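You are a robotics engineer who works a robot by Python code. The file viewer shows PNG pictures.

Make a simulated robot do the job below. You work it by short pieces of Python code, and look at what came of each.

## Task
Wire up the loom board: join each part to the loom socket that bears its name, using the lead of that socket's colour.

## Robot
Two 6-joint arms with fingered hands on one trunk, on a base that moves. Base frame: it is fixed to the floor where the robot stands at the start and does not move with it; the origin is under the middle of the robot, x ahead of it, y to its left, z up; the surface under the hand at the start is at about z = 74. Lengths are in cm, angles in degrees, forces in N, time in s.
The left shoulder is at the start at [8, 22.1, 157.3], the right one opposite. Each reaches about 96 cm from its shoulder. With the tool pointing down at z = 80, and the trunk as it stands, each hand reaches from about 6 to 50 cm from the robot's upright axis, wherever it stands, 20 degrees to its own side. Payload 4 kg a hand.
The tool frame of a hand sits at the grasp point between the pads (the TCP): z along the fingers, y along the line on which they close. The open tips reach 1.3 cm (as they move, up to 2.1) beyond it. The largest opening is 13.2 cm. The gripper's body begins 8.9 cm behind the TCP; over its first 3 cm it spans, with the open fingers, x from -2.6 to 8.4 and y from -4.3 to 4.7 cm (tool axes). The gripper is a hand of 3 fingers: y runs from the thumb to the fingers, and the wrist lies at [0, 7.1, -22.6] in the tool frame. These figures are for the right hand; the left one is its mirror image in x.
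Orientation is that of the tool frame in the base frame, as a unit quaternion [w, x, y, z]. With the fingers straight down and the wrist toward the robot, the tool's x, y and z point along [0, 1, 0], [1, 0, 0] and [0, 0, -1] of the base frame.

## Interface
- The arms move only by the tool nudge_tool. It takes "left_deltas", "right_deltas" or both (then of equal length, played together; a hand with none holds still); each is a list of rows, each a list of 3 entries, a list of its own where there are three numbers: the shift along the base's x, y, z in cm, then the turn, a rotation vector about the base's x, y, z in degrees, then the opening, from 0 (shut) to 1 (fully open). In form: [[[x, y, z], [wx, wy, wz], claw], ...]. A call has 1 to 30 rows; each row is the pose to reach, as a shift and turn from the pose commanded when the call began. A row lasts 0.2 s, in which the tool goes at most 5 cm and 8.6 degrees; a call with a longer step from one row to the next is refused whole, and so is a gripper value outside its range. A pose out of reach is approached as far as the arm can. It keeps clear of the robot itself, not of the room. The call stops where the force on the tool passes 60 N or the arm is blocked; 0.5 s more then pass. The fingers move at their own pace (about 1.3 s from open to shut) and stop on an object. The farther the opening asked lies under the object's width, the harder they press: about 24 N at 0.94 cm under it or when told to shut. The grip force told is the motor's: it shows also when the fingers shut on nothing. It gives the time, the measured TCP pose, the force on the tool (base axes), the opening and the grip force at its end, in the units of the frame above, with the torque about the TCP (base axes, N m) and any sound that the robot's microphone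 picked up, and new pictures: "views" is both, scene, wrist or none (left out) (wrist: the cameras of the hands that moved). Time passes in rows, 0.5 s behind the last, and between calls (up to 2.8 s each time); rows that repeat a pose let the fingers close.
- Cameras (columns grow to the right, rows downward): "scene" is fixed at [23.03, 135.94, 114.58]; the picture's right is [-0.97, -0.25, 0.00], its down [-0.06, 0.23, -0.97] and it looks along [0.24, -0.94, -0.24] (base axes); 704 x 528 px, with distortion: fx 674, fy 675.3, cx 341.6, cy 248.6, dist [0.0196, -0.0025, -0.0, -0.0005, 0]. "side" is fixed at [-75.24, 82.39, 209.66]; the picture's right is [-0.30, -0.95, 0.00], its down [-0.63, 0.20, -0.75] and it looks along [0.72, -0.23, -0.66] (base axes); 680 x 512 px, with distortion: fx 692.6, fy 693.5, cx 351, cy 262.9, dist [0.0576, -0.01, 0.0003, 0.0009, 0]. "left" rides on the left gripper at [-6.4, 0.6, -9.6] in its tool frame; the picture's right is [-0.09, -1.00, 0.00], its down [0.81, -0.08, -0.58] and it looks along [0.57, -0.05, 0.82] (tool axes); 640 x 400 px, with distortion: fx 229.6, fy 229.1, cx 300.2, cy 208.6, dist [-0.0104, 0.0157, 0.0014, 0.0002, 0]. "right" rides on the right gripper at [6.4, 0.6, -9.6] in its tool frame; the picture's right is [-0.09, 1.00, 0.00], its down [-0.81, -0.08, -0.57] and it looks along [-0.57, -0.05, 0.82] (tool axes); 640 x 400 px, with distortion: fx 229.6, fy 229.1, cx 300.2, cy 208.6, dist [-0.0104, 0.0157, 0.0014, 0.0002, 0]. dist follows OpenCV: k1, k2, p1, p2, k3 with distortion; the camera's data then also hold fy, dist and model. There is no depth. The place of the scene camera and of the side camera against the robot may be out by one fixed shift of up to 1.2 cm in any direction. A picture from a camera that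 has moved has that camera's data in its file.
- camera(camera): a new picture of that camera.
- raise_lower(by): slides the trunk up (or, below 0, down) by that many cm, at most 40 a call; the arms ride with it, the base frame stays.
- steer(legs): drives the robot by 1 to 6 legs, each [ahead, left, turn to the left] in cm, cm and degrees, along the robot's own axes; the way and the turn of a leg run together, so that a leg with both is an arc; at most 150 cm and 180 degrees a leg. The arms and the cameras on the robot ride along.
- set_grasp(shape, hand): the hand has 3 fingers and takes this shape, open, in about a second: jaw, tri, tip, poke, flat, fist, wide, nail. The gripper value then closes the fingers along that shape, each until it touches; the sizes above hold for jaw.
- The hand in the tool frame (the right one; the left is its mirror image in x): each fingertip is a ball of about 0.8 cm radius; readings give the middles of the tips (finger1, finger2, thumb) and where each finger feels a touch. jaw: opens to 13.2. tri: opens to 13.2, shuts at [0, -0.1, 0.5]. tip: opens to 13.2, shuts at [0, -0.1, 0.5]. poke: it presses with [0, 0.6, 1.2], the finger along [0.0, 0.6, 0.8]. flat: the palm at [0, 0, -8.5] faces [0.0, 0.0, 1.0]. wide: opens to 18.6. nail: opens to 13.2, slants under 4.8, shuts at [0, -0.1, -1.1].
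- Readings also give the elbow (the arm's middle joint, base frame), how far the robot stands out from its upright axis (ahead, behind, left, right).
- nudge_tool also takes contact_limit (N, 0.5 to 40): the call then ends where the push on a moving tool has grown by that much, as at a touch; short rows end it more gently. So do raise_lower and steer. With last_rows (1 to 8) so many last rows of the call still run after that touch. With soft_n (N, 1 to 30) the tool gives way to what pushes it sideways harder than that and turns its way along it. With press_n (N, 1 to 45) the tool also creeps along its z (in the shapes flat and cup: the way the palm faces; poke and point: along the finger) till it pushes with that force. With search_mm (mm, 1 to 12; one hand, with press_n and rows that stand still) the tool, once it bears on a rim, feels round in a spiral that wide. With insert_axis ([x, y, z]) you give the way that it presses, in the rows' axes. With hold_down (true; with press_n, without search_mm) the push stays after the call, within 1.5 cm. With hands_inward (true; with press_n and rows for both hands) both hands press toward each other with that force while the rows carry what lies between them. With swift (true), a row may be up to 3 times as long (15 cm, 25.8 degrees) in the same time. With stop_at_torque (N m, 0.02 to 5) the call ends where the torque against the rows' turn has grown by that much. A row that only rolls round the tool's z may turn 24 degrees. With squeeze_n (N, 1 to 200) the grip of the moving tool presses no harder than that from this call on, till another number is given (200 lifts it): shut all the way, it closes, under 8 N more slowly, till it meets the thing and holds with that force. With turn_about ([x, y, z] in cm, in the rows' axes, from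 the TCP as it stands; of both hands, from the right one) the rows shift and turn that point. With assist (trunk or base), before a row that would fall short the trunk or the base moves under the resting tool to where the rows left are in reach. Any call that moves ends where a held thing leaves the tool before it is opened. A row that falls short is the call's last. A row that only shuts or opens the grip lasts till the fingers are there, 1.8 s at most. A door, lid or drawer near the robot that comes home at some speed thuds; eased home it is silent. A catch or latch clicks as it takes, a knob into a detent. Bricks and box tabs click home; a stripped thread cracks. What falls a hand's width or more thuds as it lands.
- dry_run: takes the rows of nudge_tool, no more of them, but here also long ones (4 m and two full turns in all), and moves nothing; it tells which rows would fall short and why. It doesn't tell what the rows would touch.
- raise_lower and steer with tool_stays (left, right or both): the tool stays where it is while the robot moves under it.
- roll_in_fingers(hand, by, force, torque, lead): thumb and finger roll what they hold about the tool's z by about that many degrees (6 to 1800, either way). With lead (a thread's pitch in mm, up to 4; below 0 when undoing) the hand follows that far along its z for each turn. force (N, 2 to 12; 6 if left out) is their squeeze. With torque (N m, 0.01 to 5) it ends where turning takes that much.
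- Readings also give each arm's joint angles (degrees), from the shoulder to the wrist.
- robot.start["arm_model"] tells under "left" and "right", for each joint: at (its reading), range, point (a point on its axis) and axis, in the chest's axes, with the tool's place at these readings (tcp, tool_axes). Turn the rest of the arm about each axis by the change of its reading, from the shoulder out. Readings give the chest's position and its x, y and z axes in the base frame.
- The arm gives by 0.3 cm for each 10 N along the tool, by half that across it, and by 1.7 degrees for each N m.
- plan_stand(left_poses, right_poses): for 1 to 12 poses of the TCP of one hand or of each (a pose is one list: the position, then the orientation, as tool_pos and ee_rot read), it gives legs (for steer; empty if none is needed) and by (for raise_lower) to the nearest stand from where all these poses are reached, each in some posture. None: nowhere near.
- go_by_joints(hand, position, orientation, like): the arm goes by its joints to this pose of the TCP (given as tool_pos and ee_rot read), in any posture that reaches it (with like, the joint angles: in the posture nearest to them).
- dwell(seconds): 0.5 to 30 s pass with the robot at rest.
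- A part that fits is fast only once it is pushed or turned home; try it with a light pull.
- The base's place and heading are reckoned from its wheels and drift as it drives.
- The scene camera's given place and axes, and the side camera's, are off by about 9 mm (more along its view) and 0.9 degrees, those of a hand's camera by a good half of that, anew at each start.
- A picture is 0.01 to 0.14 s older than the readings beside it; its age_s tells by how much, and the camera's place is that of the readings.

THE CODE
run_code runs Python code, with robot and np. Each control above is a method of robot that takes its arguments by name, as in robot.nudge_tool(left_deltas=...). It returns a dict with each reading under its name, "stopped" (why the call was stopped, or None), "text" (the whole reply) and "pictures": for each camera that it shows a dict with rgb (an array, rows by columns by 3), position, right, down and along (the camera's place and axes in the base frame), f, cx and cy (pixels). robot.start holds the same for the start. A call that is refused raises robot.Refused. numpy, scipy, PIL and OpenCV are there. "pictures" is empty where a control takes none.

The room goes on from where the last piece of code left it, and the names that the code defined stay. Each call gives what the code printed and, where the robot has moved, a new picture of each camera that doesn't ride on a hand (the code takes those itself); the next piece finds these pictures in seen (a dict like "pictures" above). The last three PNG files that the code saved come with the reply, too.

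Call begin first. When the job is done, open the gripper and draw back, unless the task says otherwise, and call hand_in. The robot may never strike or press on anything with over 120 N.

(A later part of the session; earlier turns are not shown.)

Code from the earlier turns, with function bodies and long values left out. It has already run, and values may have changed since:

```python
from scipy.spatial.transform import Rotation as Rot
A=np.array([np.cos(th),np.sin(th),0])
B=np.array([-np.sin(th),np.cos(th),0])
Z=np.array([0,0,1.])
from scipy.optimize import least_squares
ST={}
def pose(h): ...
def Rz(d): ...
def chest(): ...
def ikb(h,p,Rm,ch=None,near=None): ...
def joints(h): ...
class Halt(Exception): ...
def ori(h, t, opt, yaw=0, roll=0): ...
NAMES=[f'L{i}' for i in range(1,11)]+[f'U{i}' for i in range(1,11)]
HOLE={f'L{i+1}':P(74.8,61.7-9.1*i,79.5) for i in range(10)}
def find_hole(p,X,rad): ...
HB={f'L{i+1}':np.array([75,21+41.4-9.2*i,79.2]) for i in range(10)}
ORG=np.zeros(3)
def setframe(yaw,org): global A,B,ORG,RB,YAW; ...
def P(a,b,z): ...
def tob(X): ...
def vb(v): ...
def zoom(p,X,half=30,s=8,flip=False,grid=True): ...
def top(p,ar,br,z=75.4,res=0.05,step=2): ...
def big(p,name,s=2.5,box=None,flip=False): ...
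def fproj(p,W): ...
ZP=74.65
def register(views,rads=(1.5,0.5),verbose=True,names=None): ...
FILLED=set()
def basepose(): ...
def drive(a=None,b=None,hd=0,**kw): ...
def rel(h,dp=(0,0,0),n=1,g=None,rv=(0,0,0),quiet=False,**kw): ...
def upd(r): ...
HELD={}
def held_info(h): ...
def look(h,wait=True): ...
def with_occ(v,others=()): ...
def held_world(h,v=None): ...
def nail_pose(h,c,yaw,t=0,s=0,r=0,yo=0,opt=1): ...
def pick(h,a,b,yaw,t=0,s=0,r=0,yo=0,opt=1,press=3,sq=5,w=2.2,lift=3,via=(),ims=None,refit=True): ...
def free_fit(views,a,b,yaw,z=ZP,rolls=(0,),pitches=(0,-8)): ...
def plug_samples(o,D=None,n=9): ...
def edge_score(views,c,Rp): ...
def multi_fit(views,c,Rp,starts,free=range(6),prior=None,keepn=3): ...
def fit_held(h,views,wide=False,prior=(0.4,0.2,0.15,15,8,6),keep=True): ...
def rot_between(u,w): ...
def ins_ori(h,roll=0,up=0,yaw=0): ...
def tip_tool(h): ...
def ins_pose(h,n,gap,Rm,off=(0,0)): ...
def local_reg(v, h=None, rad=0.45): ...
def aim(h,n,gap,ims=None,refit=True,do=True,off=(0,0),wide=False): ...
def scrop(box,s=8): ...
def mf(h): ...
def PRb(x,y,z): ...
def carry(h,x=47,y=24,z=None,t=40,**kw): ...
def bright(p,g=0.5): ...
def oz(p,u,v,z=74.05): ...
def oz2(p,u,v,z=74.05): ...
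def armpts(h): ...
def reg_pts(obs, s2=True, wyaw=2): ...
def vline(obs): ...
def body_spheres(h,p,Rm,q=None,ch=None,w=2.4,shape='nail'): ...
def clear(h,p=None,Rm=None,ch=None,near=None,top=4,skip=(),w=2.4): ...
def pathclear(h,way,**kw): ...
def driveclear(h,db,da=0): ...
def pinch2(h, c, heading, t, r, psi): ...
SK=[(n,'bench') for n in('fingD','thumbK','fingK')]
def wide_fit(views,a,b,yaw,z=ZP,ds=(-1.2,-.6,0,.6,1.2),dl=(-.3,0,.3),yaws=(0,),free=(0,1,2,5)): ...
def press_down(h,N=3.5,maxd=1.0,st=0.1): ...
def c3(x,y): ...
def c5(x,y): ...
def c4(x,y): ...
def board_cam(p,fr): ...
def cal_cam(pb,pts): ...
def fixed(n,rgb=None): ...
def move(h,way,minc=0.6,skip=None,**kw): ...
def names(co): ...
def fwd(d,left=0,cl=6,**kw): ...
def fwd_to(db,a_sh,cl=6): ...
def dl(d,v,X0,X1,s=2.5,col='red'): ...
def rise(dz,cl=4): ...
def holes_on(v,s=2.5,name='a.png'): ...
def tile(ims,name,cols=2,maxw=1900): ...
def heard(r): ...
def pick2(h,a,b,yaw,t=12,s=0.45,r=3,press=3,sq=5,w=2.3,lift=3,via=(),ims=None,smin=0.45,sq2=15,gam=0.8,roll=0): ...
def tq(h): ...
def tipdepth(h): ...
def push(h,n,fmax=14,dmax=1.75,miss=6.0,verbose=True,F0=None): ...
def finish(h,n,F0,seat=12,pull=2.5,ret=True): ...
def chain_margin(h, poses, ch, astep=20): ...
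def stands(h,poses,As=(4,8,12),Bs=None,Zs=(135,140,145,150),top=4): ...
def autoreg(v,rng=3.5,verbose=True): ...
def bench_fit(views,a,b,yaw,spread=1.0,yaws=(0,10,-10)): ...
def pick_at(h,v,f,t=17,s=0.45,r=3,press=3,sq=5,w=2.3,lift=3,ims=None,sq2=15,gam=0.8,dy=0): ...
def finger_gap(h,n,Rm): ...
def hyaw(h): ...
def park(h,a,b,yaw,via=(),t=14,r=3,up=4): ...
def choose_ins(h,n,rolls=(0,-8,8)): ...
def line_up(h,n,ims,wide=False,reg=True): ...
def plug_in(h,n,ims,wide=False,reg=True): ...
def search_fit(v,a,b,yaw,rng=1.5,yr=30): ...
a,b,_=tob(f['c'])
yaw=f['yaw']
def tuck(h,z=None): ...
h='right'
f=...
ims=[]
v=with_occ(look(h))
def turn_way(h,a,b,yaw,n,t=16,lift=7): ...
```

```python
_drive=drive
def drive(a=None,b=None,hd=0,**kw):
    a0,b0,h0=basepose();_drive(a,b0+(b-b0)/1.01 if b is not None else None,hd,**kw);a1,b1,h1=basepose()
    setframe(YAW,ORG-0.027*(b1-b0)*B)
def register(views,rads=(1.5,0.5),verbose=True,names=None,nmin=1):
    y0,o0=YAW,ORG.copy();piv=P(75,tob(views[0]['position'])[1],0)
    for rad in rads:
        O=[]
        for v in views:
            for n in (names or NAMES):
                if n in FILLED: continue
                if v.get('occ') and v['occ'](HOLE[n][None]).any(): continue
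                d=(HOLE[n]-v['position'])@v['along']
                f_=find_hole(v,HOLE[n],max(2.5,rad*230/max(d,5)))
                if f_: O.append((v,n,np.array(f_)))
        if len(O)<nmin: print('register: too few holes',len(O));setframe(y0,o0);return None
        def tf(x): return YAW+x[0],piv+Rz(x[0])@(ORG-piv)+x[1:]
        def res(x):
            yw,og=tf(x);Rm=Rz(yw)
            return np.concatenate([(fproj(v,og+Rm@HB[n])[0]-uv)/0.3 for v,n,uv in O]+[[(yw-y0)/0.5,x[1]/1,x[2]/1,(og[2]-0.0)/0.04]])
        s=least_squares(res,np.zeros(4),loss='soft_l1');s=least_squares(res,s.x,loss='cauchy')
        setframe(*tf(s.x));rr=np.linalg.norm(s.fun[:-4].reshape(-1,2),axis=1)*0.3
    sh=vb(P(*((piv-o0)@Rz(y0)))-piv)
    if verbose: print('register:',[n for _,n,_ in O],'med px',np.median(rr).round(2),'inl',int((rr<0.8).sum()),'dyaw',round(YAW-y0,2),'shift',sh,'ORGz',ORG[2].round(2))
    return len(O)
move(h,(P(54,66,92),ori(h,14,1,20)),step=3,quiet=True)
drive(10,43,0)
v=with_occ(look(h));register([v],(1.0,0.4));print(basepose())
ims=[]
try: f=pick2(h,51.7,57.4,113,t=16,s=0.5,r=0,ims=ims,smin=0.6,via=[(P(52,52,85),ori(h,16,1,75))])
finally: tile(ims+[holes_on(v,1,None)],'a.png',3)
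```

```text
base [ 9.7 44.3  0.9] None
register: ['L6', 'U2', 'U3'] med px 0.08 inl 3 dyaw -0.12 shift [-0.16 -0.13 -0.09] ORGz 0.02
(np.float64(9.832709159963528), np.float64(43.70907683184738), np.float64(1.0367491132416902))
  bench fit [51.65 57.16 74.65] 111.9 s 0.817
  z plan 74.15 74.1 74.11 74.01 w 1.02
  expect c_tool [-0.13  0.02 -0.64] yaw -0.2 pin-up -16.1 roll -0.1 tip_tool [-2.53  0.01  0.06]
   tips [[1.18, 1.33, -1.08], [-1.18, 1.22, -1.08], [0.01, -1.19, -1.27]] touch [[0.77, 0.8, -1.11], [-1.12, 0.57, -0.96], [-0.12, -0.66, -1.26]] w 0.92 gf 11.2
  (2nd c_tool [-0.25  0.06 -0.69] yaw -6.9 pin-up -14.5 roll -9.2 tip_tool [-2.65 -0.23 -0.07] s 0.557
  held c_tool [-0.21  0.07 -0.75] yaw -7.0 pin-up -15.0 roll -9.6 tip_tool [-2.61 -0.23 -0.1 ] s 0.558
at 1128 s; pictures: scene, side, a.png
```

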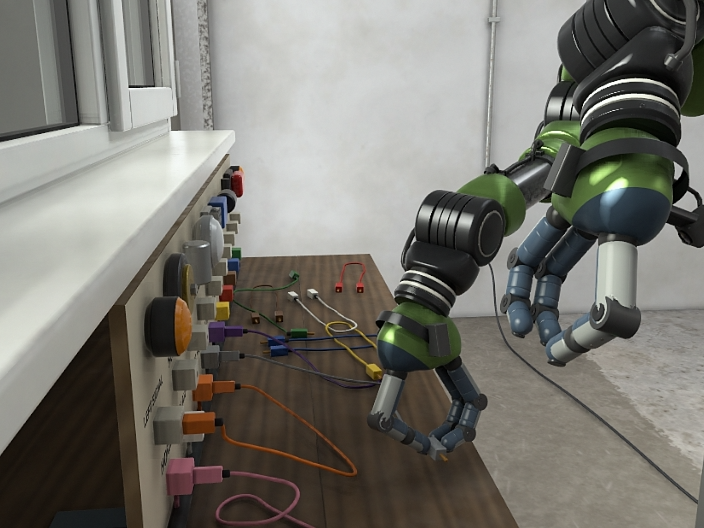

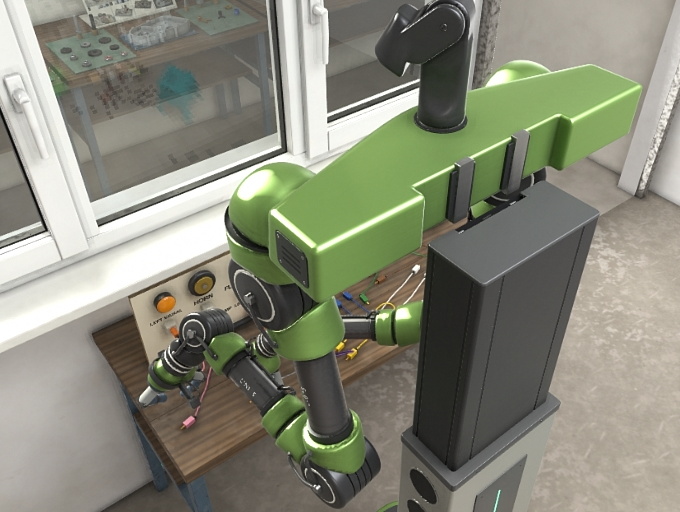

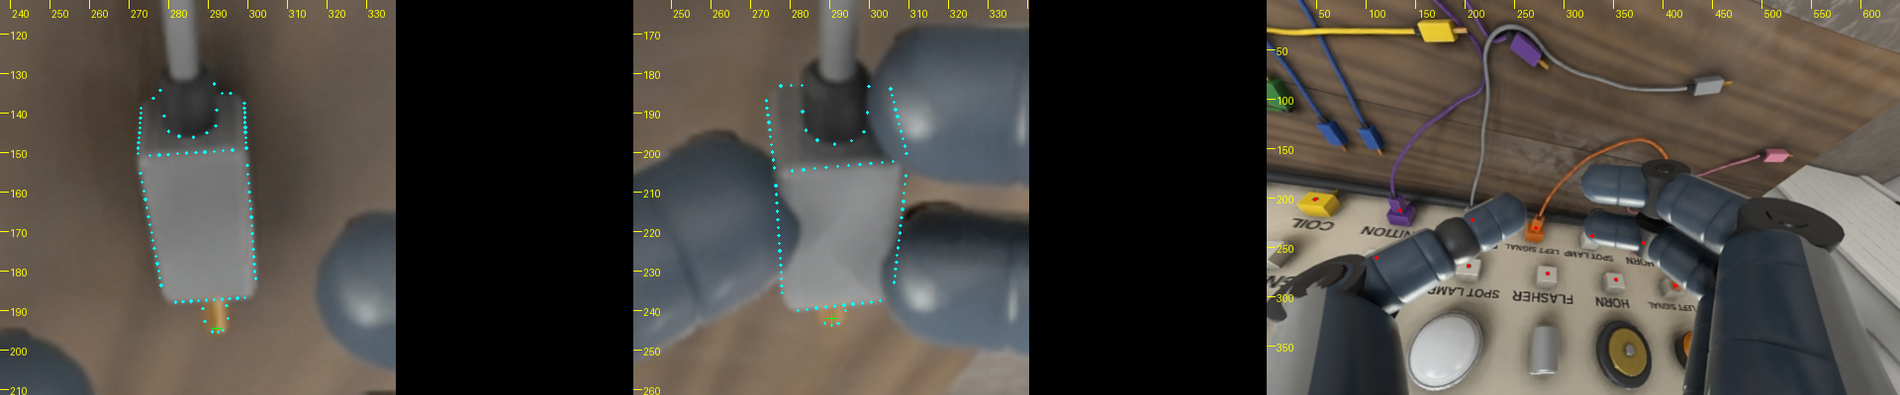

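```python
move(h,[(P(52,56,86),ori(h,16,1,95)),(P(55,54,93),ori(h,18,1,50)),(P(60,49,92),ori(h,18,1,15)),(P(63,46,88.5),ins_ori(h,0,0))],step=2,astep=6,quiet=True)
ims=[]
try: res,F0=plug_in(h,'U3',ims)
finally:
    if ims: tile(ims,'a.png',3)
```

```text
register: ['U3'] med px 0.0 inl 1 dyaw -0.0 shift [-0.   -0.1  -0.02] ORGz -0.0
  (2nd c_tool [-0.32  0.08 -0.53] yaw -3.2 pin-up -16.3 roll -6.8 tip_tool [-2.71 -0.05  0.17] s 0.617
  held c_tool [-0.34  0.08 -0.51] yaw -3.2 pin-up -16.2 roll -6.8 tip_tool [-2.73 -0.06  0.19] s 0.619
  ins: clear 0.2 up 6 roll -8 margin 21 finger -0.03
  (2nd c_tool [-0.34  0.01 -0.48] yaw -6.6 pin-up -16.2 roll -7.6 tip_tool [-2.73 -0.27  0.21] s 0.615
  held c_tool [-0.34  0.01 -0.49] yaw -6.5 pin-up -16.3 roll -7.6 tip_tool [-2.72 -0.26  0.21] s 0.623
  holes ['U3'] shift [0.01 0.02 0.02] res 0.0
  hole-tip [2.92 0.2  0.09] plug ypr [ -3.12   6.24 -13.55]
  (2nd c_tool [-0.27  0.03 -0.58] yaw -6.6 pin-up -16.8 roll -8.1 tip_tool [-2.65 -0.25  0.14] s 0.578
  held c_tool [-0.27  0.03 -0.58] yaw -6.6 pin-up -16.8 roll -8.3 tip_tool [-2.65 -0.25  0.14] s 0.58
  holes ['U3'] shift [0.02 0.03 0.03] res 0.0
  hole-tip [ 2.1  -0.02 -0.04] plug ypr [ -3.18   5.81 -14.24]
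d -0.33 F [0.2 0.3 0.3] T [-0.07 -0.01 -0.02] 
d -0.03 F [ 0.1  0.  -0.1] T [-0.02 -0.   -0.04] 
d 0.16 F [ 0.1 -0.1  0.4] T [-0.02 -0.   -0.06] 
d 0.30 F [-1.6  0.2  0.5] T [ 0.04 -0.02 -0.07] 
d 0.43 F [-2.8  0.3  0. ] T [-0.01 -0.04 -0.06] 
d 0.46 F [-4.6  0.3  0.1] T [-0.01 -0.04 -0.03] 
d 0.46 F [-7.8  0.4  0.6] T [-0.05 -0.09 -0.05] 
d 0.61 F [-8.6  0.2  0.8] T [-0.03 -0.04 -0.06] 
d 0.63 F [-10.4   0.8   2.1] T [ 0.01 -0.14 -0.02] 
d 0.65 F [-13.2  -0.2   1.9] T [-0.02 -0.08 -0.06] 
d 0.67 F [-15.1  -0.7   2.1] T [ 0.02 -0.13 -0.04] 
d 0.70 F [-18.4  -0.1   3.1] T [-0.01 -0.16  0.  ] 
  U3 nosnap
at 1152 s; pictures: scene, side, a.png
```

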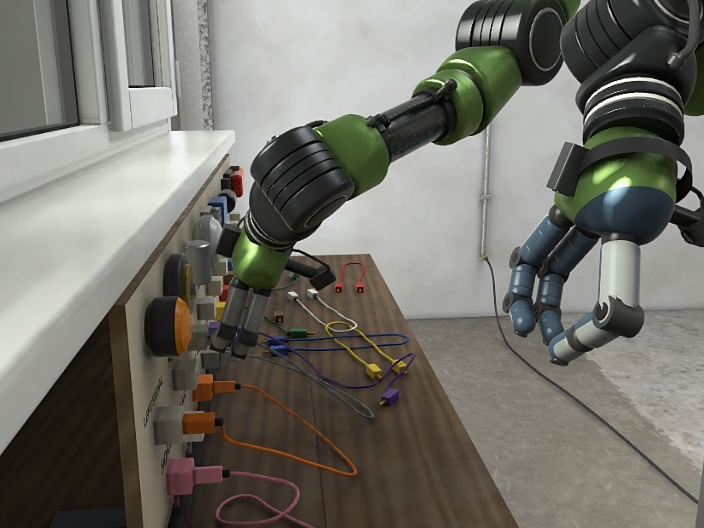

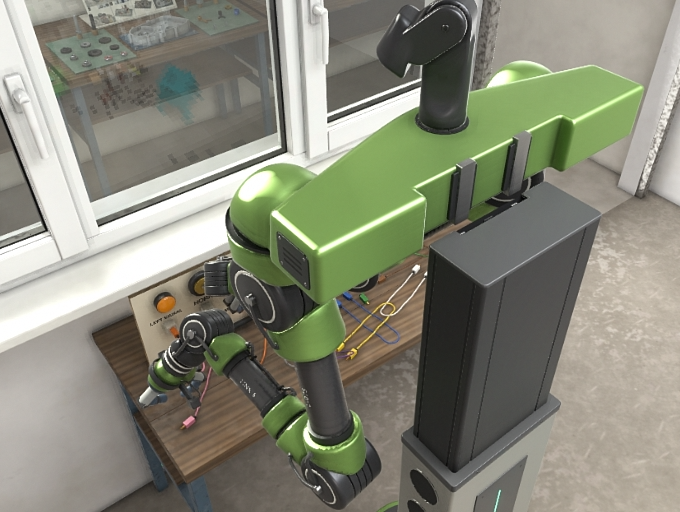

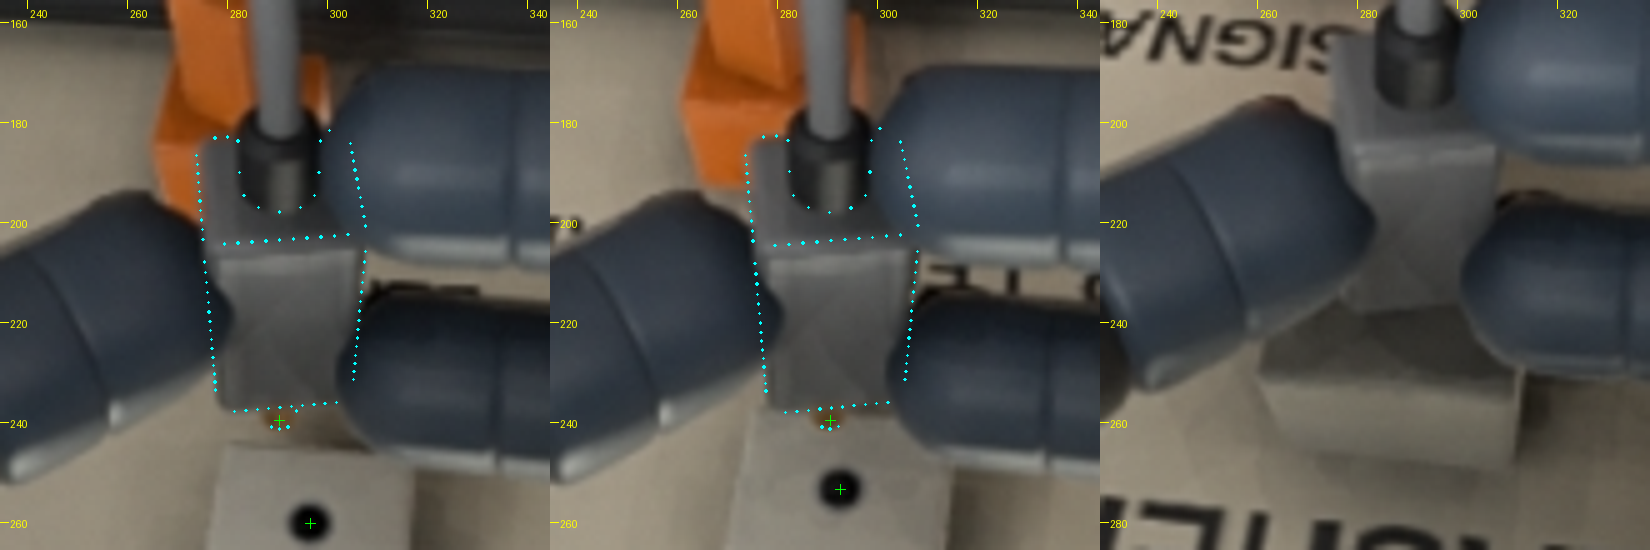

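```python
for i in range(7):
    rel(h,(-0.25,0,0),1,quiet=True);upd(robot.dwell(seconds=0.5));print(round(tipdepth(h),2),(mf(h)-F0).round(1))
rel(h,(-1.3,0,0),3,quiet=True)
ims=[];e,v=aim(h,'U3',2.0,ims,do=False,wide=True)
for up in (0,2,4):
  for ro in (0,8):
    Rm=ins_ori(h,ro,up);p,_=ins_pose(h,'U3',-1.2,Rm);print(up,ro,round(ikb(h,p,Rm,None,joints(h))[1]),clear(h,p,Rm,skip=SK,top=5))
tile(ims+[big(v,None,1.4)],'a.png',2)
```

```text
0.68 [-14.1   0.1   2.4]
0.66 [-9.6 -0.2  1.5]
0.59 [-3.  -0.9  2.4]
0.48 [ 3.1 -1.2  2.8]
0.45 [ 6.3 -0.7  2. ]
-0.07 [-0.1  0.   0.2]
-0.3 [ 0.1  0.4 -0.2]
  (2nd c_tool [-0.34  0.01 -0.44] yaw -12.4 pin-up -18.5 roll -23.1 tip_tool [-2.66 -0.5   0.35] s 0.553
  held c_tool [-0.33  0.01 -0.45] yaw -12.4 pin-up -18.5 roll -23.2 tip_tool [-2.65 -0.5   0.35] s 0.559
  holes ['U3', 'U4'] shift [ 0.01  0.03 -0.  ] res 0.2
  hole-tip [1.55 0.18 0.11] plug ypr [ -8.96   4.52 -26.77]
0 0 31 [(('thumbK', 'parts'), -0.1), (('fingK', 'parts'), 0.2), (('palm', 'parts'), 0.4), (('plate', 'parts'), 0.5), (('prox', 'parts'), 0.7)]
0 8 34 [(('fingK', 'parts'), 0.1), (('palm', 'parts'), 0.4), (('plate', 'parts'), 0.5), (('prox', 'parts'), 0.7), (('thumbK', 'parts'), 0.8)]
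2 0 32 [(('thumbK', 'parts'), 0.0), (('fingK', 'parts'), 0.4), (('palm', 'parts'), 0.8), (('fingD', 'socks'), 0.8), (('prox', 'parts'), 1.0)]
2 8 35 [(('fingK', 'parts'), 0.3), (('palm', 'parts'), 0.7), (('thumbK', 'parts'), 0.9), (('thumbK', 'socks'), 0.9), (('fingD', 'socks'), 0.9)]
4 0 33 [(('thumbK', 'parts'), 0.2), (('fingK', 'parts'), 0.6), (('fingD', 'socks'), 0.8), (('palm', 'parts'), 1.1), (('prox', 'parts'), 1.2)]
4 8 36 [(('fingK', 'parts'), 0.4), (('thumbK', 'socks'), 0.9), (('fingD', 'socks'), 1.0), (('thumbK', 'parts'), 1.0), (('palm', 'parts'), 1.1)]
at 1161 s; pictures: scene, side, a.png
```

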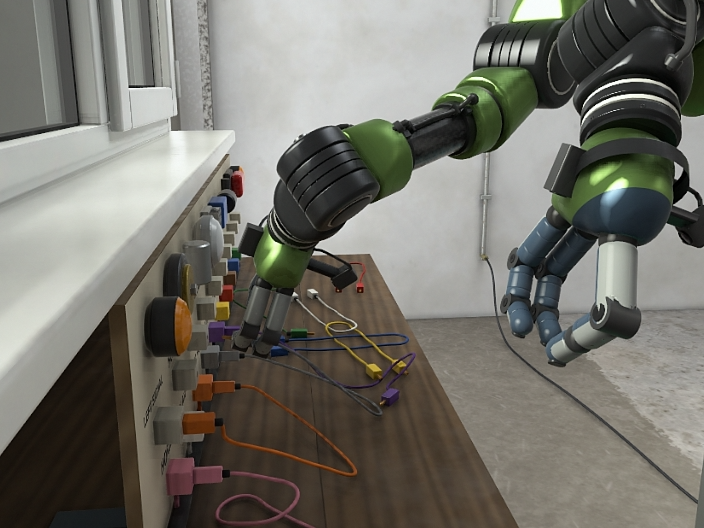

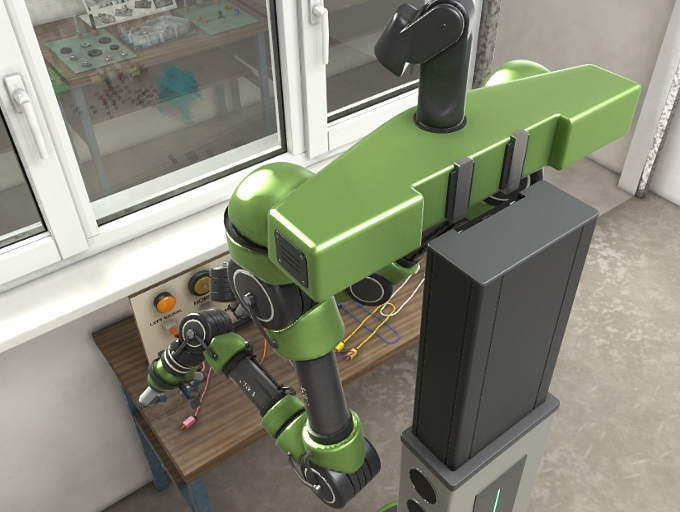

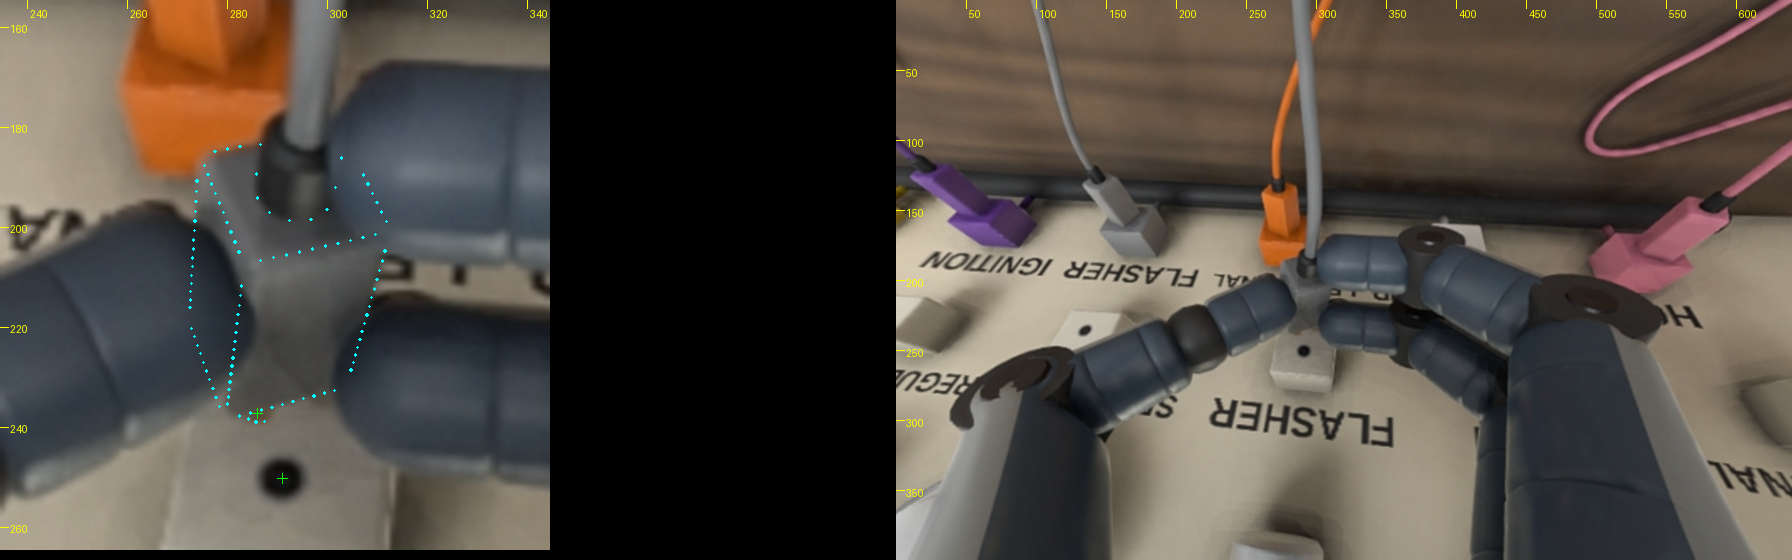

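```python
def choose_ins(h,n,rolls=(0,8,-8),need=-0.1):
    best=None
    for up in (0,1.5,3,4.5):
        for ro in rolls:
            Rm=ins_ori(h,ro,up);p,_=ins_pose(h,n,-1.2,Rm);q,m=ikb(h,p,Rm,None,joints(h))
            if q is None or m<6: continue
            cl=dict(clear(h,p,Rm,skip=SK,top=12));cp_=min([v for k,v in cl.items() if k[1] in('parts','sill')]+[9])
            if best is None or cp_>best[0]+0.12: best=(cp_,up,ro,m,Rm)
        if best and best[0]>=need: break
    if best is None: raise Halt('socket not in reach')
    print('  ins: clear %.1f up %.1f roll %d margin %.0f'%best[:4],'finger',finger_gap(h,n,best[4])[0]);return best[4]
def line_up(h,n,ims,wide=False,reg=True,far=True):
    v=with_occ(look(h))
    if reg: register([v],(0.6,0.4))
    fit_held(h,[v],wide=wide)
    Rm=choose_ins(h,n);p3,_=ins_pose(h,n,3.0,Rm)
    move(h,([(p3-2.5*A+0.7*Z,Rm)] if far else [])+[(p3,Rm)],step=2,astep=6,quiet=True)
    e,v=aim(h,n,3.0,ims,do=False)
    # square the plug again by the newer fit
    u0=held_world(h)[1][:,0];Rm=choose_ins(h,n);pR=pose(h)[1]
    if np.degrees(Rot.from_matrix(Rm@pR.T).magnitude())>1.5: move(h,ins_pose(h,n,2.5,Rm),step=1,astep=4,quiet=True)
    e,v=aim(h,n,1.8,None)
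    e,v=aim(h,n,0.6,ims)
    return e
def plug_in(h,n,ims,wide=False,reg=True,far=True):
    e=line_up(h,n,ims,wide,reg,far)
    if np.abs(e[1:]).max()>0.3: raise Halt('aim unsteady')
    res,F0=push(h,n,verbose=False,fmax=16);print(' ',n,res)
    if res=='home': finish(h,n,F0)
    v=look(h);ims.append(zoom(v,HOLE[n],55,5));return res,F0
ims=[]
try: res,F0=plug_in(h,'U3',ims,far=False)
finally:
    if ims: tile(ims,'a.png',3)
```

```text
register: ['U3', 'U4'] med px 0.03 inl 2 dyaw 0.05 shift [0.   0.03 0.01] ORGz 0.01
  (2nd c_tool [-0.35  0.01 -0.43] yaw -12.3 pin-up -18.4 roll -23.3 tip_tool [-2.67 -0.5   0.36] s 0.533
  held c_tool [-0.35  0.01 -0.42] yaw -12.3 pin-up -18.4 roll -23.4 tip_tool [-2.67 -0.5   0.37] s 0.534
  ins: clear 0.1 up 0.0 roll 8 margin 34 finger 0.12
  (2nd c_tool [-0.34  0.02 -0.41] yaw -11.8 pin-up -18.9 roll -24.1 tip_tool [-2.66 -0.46  0.4 ] s 0.502
  held c_tool [-0.33  0.01 -0.44] yaw -12.5 pin-up -18.7 roll -25.0 tip_tool [-2.64 -0.5   0.36] s 0.503
  holes ['U3'] shift [-0.   -0.07 -0.02] res 0.1
  hole-tip [3.18 0.02 0.05] plug ypr [  0.15   0.06 -13.24]
  ins: clear 0.1 up 0.0 roll 8 margin 34 finger 0.1
  (2nd c_tool [-0.32  0.02 -0.45] yaw -12.5 pin-up -18.8 roll -24.2 tip_tool [-2.63 -0.5   0.35] s 0.497
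  held c_tool [-0.32  0.02 -0.45] yaw -12.4 pin-up -18.8 roll -24.1 tip_tool [-2.63 -0.49  0.36] s 0.499
  holes ['U3'] shift [-0.   -0.06 -0.02] res 0.1
  hole-tip [3.18 0.02 0.05] plug ypr [  0.21   0.05 -12.4 ]
  (2nd c_tool [-0.34  0.01 -0.43] yaw -12.4 pin-up -18.6 roll -23.8 tip_tool [-2.66 -0.5   0.37] s 0.485
  held c_tool [-0.34  0.02 -0.43] yaw -12.1 pin-up -18.6 roll -23.7 tip_tool [-2.66 -0.48  0.37] s 0.488
  holes ['U3'] shift [-0.02  0.06 -0.03] res 0.1
  hole-tip [ 1.72  0.07 -0.02] plug ypr [  0.34   0.21 -11.99]
   d 1.13 F [-8.3 -0.4  1.5] T [-0.01 -0.04  0.02] heard: snap
  U3 home
  seat d 1.28 F [-13.3  -1.6   4. ]; pull d 1.18 F [ 4.  -2.6  1.7]
at 1193 s; pictures: scene, side, a.png
```

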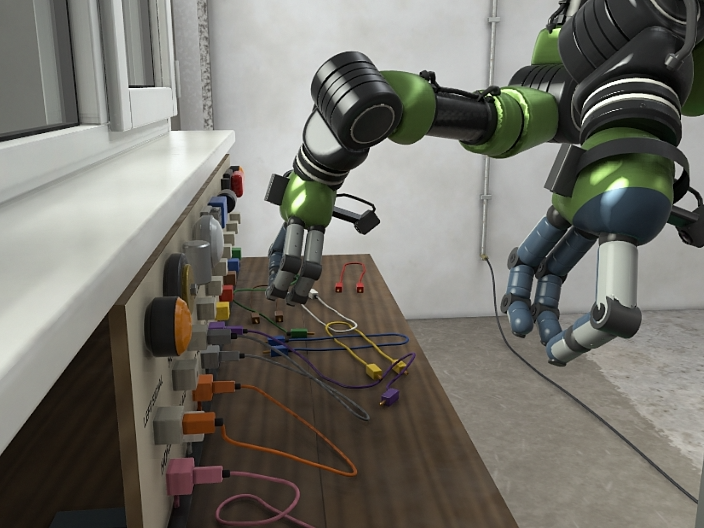

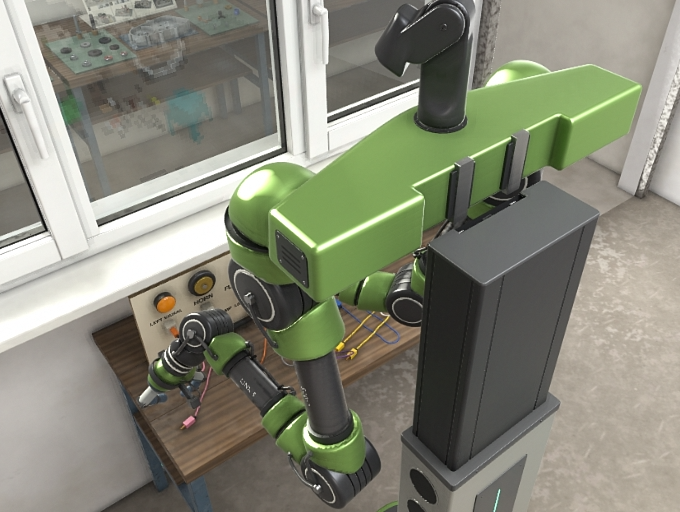

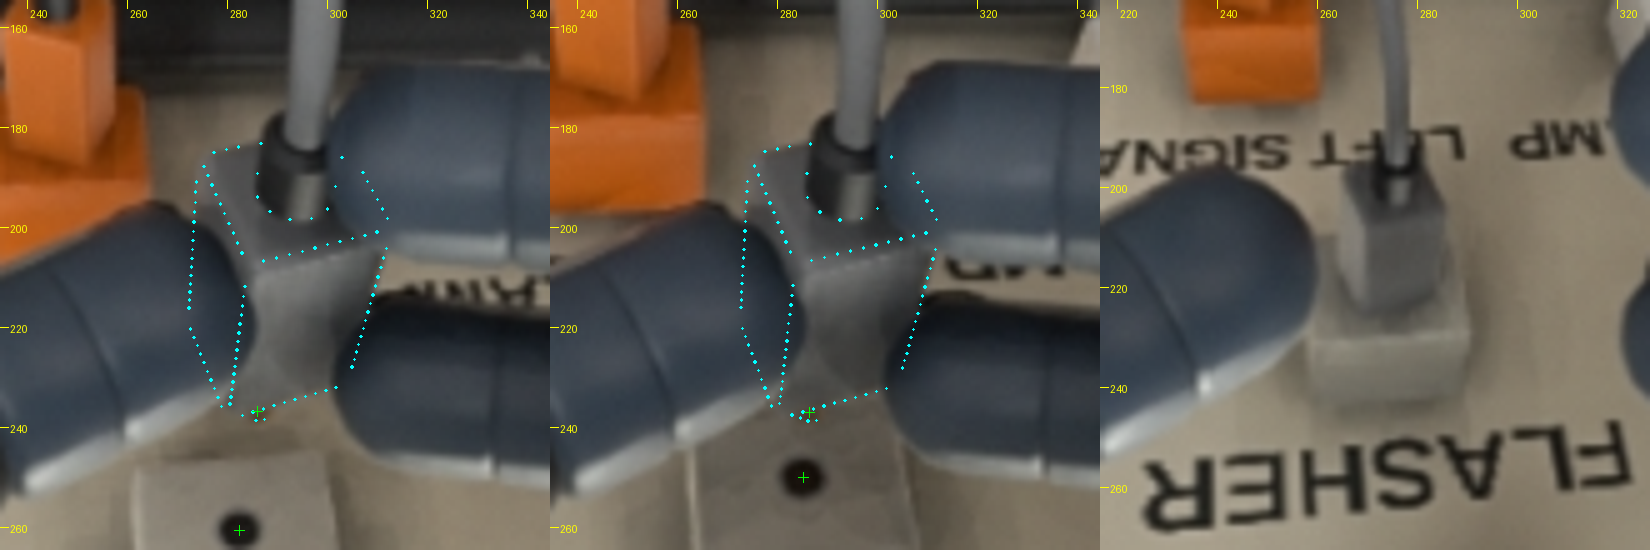

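```python
move(h,[(P(60,44,93),None),(P(52,36,86),ori(h,12,1,50))],step=3,quiet=True)
v=with_occ(look(h))
tile([big(v,None,1.5),top(v,(44,68),(20,56),74.6,0.04,2)],'a.png')
```

```text
at 1196 s; pictures: scene, side, a.png
```

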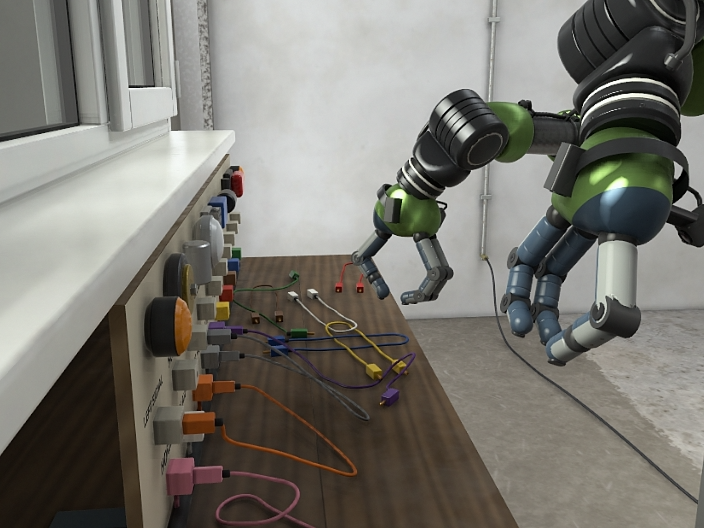

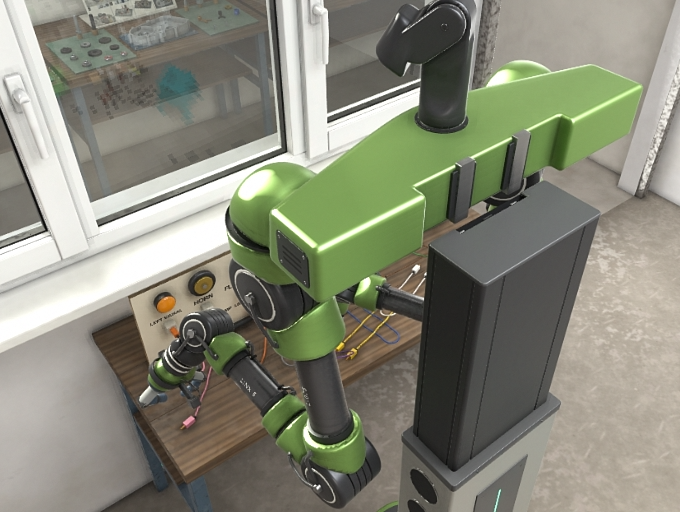

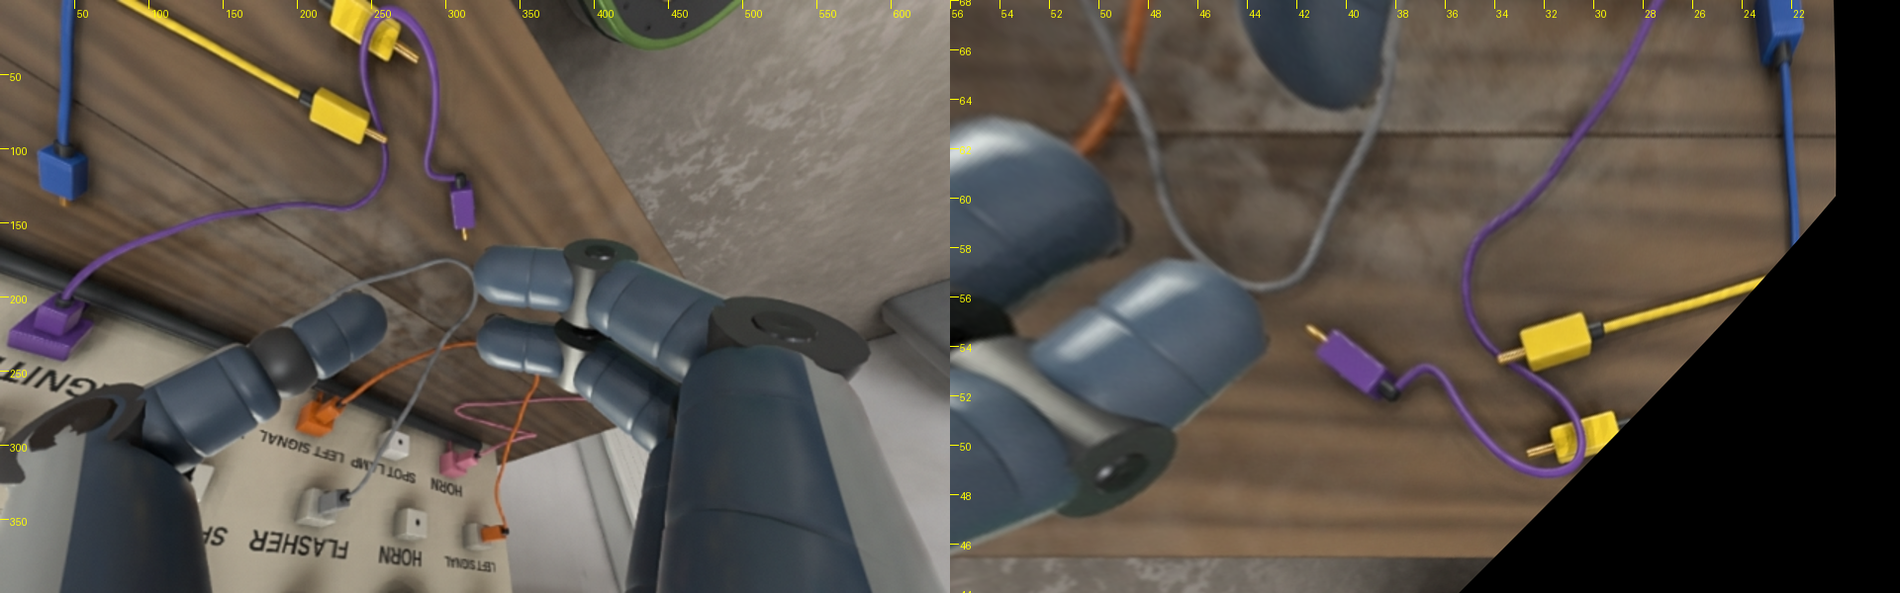

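```python
ims=[]
try:
    f=pick2(h,53.3,39.8,51,t=14,s=0.5,r=0,ims=ims,smin=0.55)
    park(h,51,54,85,via=[(P(52,47,77.5),ori(h,14,1,70))],t=14,r=0)
    move(h,(P(49,40,88),ori(h,12,1,40)),step=3,quiet=True)
    v=look(h);ims.append(big(v,None,1))
finally: tile(ims,'a.png',3)
```

```text
bench fit [53.2  39.58 74.65] 51.7 s 0.67
  z plan 74.10 74.21 73.94 73.95 w 0.96
  expect c_tool [-0.3  -0.16 -0.65] yaw 0.1 pin-up -14.1 roll 0.1 tip_tool [-2.72 -0.16 -0.05]
   tips [[1.26, 1.34, -1.15], [-1.17, 1.23, -1.08], [-0.04, -1.22, -1.29]] touch [[0.9, 0.84, -1.12], [-1.14, 0.52, -1.05], [-0.01, -0.63, -1.24]] w 0.91 gf 11.0
  (2nd c_tool [-0.33  0.04 -0.62] yaw -6.1 pin-up -18.6 roll -2.9 tip_tool [-2.68 -0.21  0.18] s 0.514
  held c_tool [-0.52  0.03 -0.39] yaw -4.2 pin-up -18.2 roll -4.3 tip_tool [-2.89 -0.14  0.39] s 0.545
at 1215 s; pictures: scene, side, a.png
```

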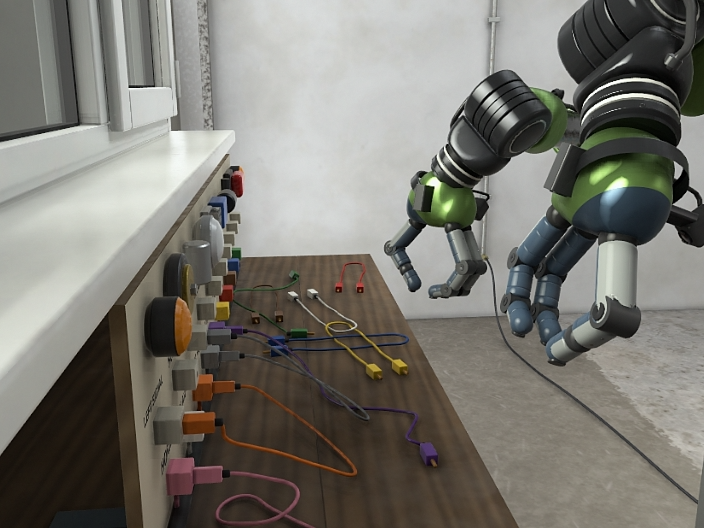

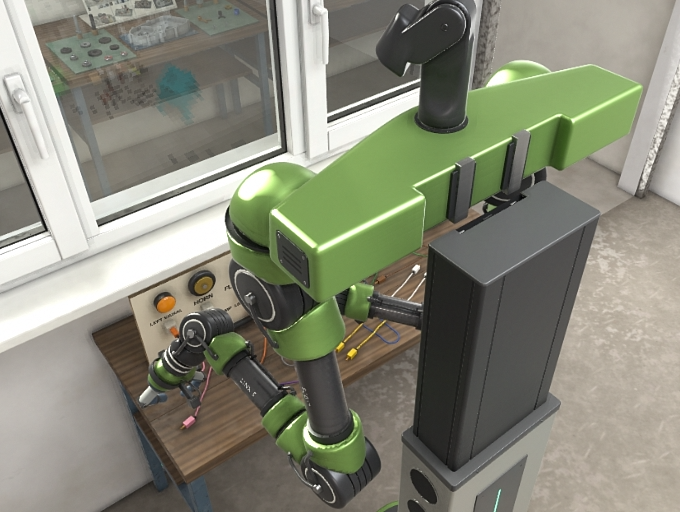

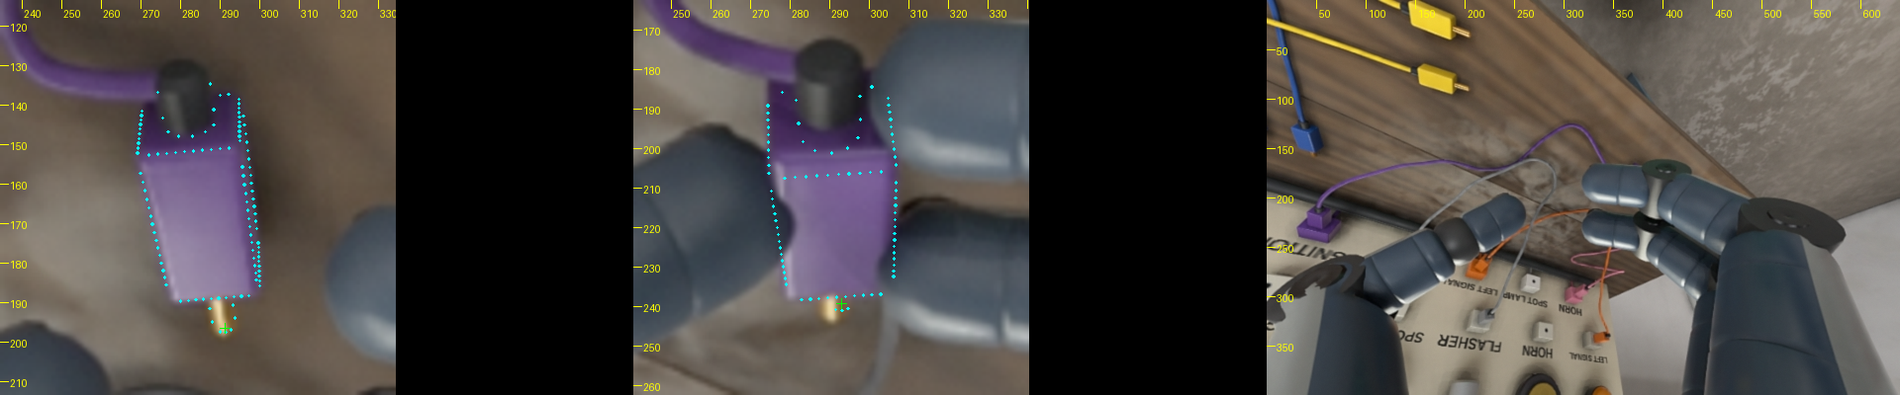

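```python
def fit_held(h,views,wide=False,prior=(0.4,0.2,0.2,15,8,6),keep=True,verbose=True):
    v=views[0];c,Rp=held_world(h,v);sg=1 if h=='left' else -1
    starts=[(0,0,0,0,0,0),(0,0,0,0,5,0),(0,0,0,0,-5,0),(0,0,0,0,0,5),(0,0,0,0,0,-5),(0,0,0,8,0,0),(0,0,0,-8,0,0),(.2,0,0,0,0,0),(-.2,0,0,0,0,0)]
    if wide: starts+=[(dx,0,dz,sg*r,p_,sg*y) for r,y in((0,3),(8,7),(22,10),(-10,0)) for p_ in(-12,-4,4) for dx in(-.45,-.15,.15) for dz in(-.1,.2)]
    res=multi_fit(views,c,Rp,starts,prior=prior,keepn=5 if wide else 3);old=HELD[h];f=res[0]
    HELD[h]=(v['tR'].T@(f['c']-v['tp']),v['tR'].T@f['R'])
    if verbose: print('  held',held_info(h),'s',f['s'])
    if not keep: HELD[h]=old
    return f
tuck('right');tuck('left')
drive(10,-8,0)
h='left';move(h,(P(52,2,88),ori(h,10,1,-25)),step=3.5,quiet=True)
v=with_occ(look(h));autoreg(v,1.5);print(basepose())
ims=[]
try: f=pick2(h,61,-5.3,-68,t=15,s=0.5,r=0,ims=ims,smin=0.55)
finally: tile(ims+[holes_on(v,1,None)],'a.png',3)
```

```text
base [10.  -6.7  1. ] None
coarse 0.354 0 [ 0.1 -0.5  0. ]
register: ['L6', 'L8', 'L9', 'L10', 'U5', 'U7', 'U8', 'U9', 'U10'] med px 0.24 inl 9 dyaw -0.02 shift [ 0.09 -0.1  -0.1 ] ORGz -0.1
(np.float64(9.867471584574965), np.float64(-7.528240499195921), np.float64(1.0046798815026996))
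  bench fit [60.86 -5.11 74.65] -70.8 s 0.709
  z plan 74.12 74.08 74.07 74.13 w 0.87
  expect c_tool [ 0.34 -0.1  -0.51] yaw -0.0 pin-up -14.9 roll 0.3 tip_tool [ 2.76 -0.1   0.14]
   tips [[-1.25, 1.24, -1.13], [1.23, 1.21, -1.04], [-0.01, -1.12, -1.37]] touch [[-0.83, 0.65, -0.59], [0.95, 0.64, -0.97], [0.12, -0.47, -1.16]] w 0.8 gf 14.4
  held c_tool [ 0.19 -0.09 -0.81] yaw 8.9 pin-up -14.7 roll 9.9 tip_tool [ 2.58 -0.47 -0.18] s 0.634
at 1235 s; pictures: scene, side, a.png
```

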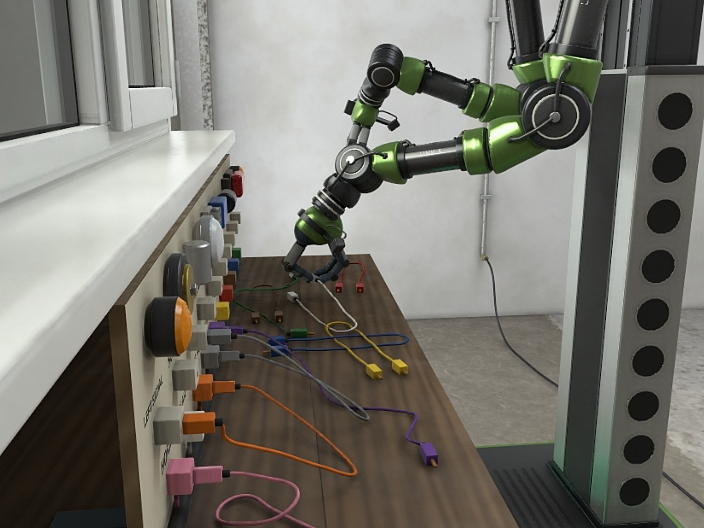

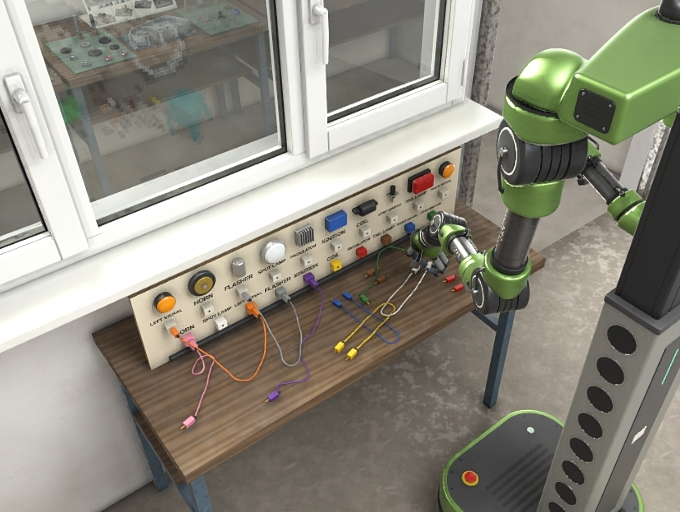

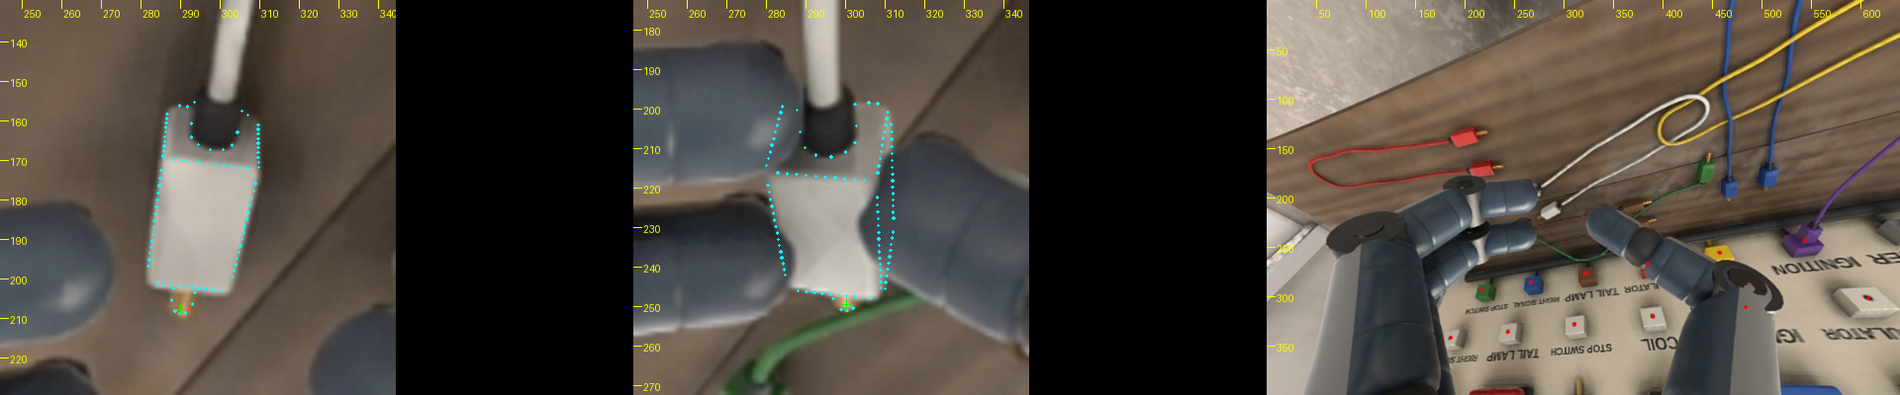

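```python
ims=[];box=(250,230,420,390)
for w_ in [[(P(60,-2,84),ori(h,20,1,-55)),(P(59,6,92),ori(h,28,1,-35))],[(P(61,10,101),ori(h,38,1,-20))]]:
    move(h,w_,step=1.5,astep=5,quiet=True);ims.append(scrop(box,2.7))
for dz in (6,6):
    r=upd(robot.raise_lower(by=float(dz),contact_limit=3));ims.append(scrop(box,2.7));print(r['stopped'],tob(pose(h)[0]),vb(ST[h+'_force']))
for z in (116,119):
    move(h,(P(62,9,z),ori(h,46,1,-15)),step=0.6,astep=2,quiet=True);upd(robot.dwell(seconds=0.5));ims.append(scrop(box,2.7))
tile(ims,'a.png',3)
```

```text
None [ 60.98   9.98 107.02] [-0.79  0.15  0.  ]
None [ 61.07  10.11 112.96] [-0.48  0.15  0.5 ]
at 1254 s; pictures: scene, side, a.png
```

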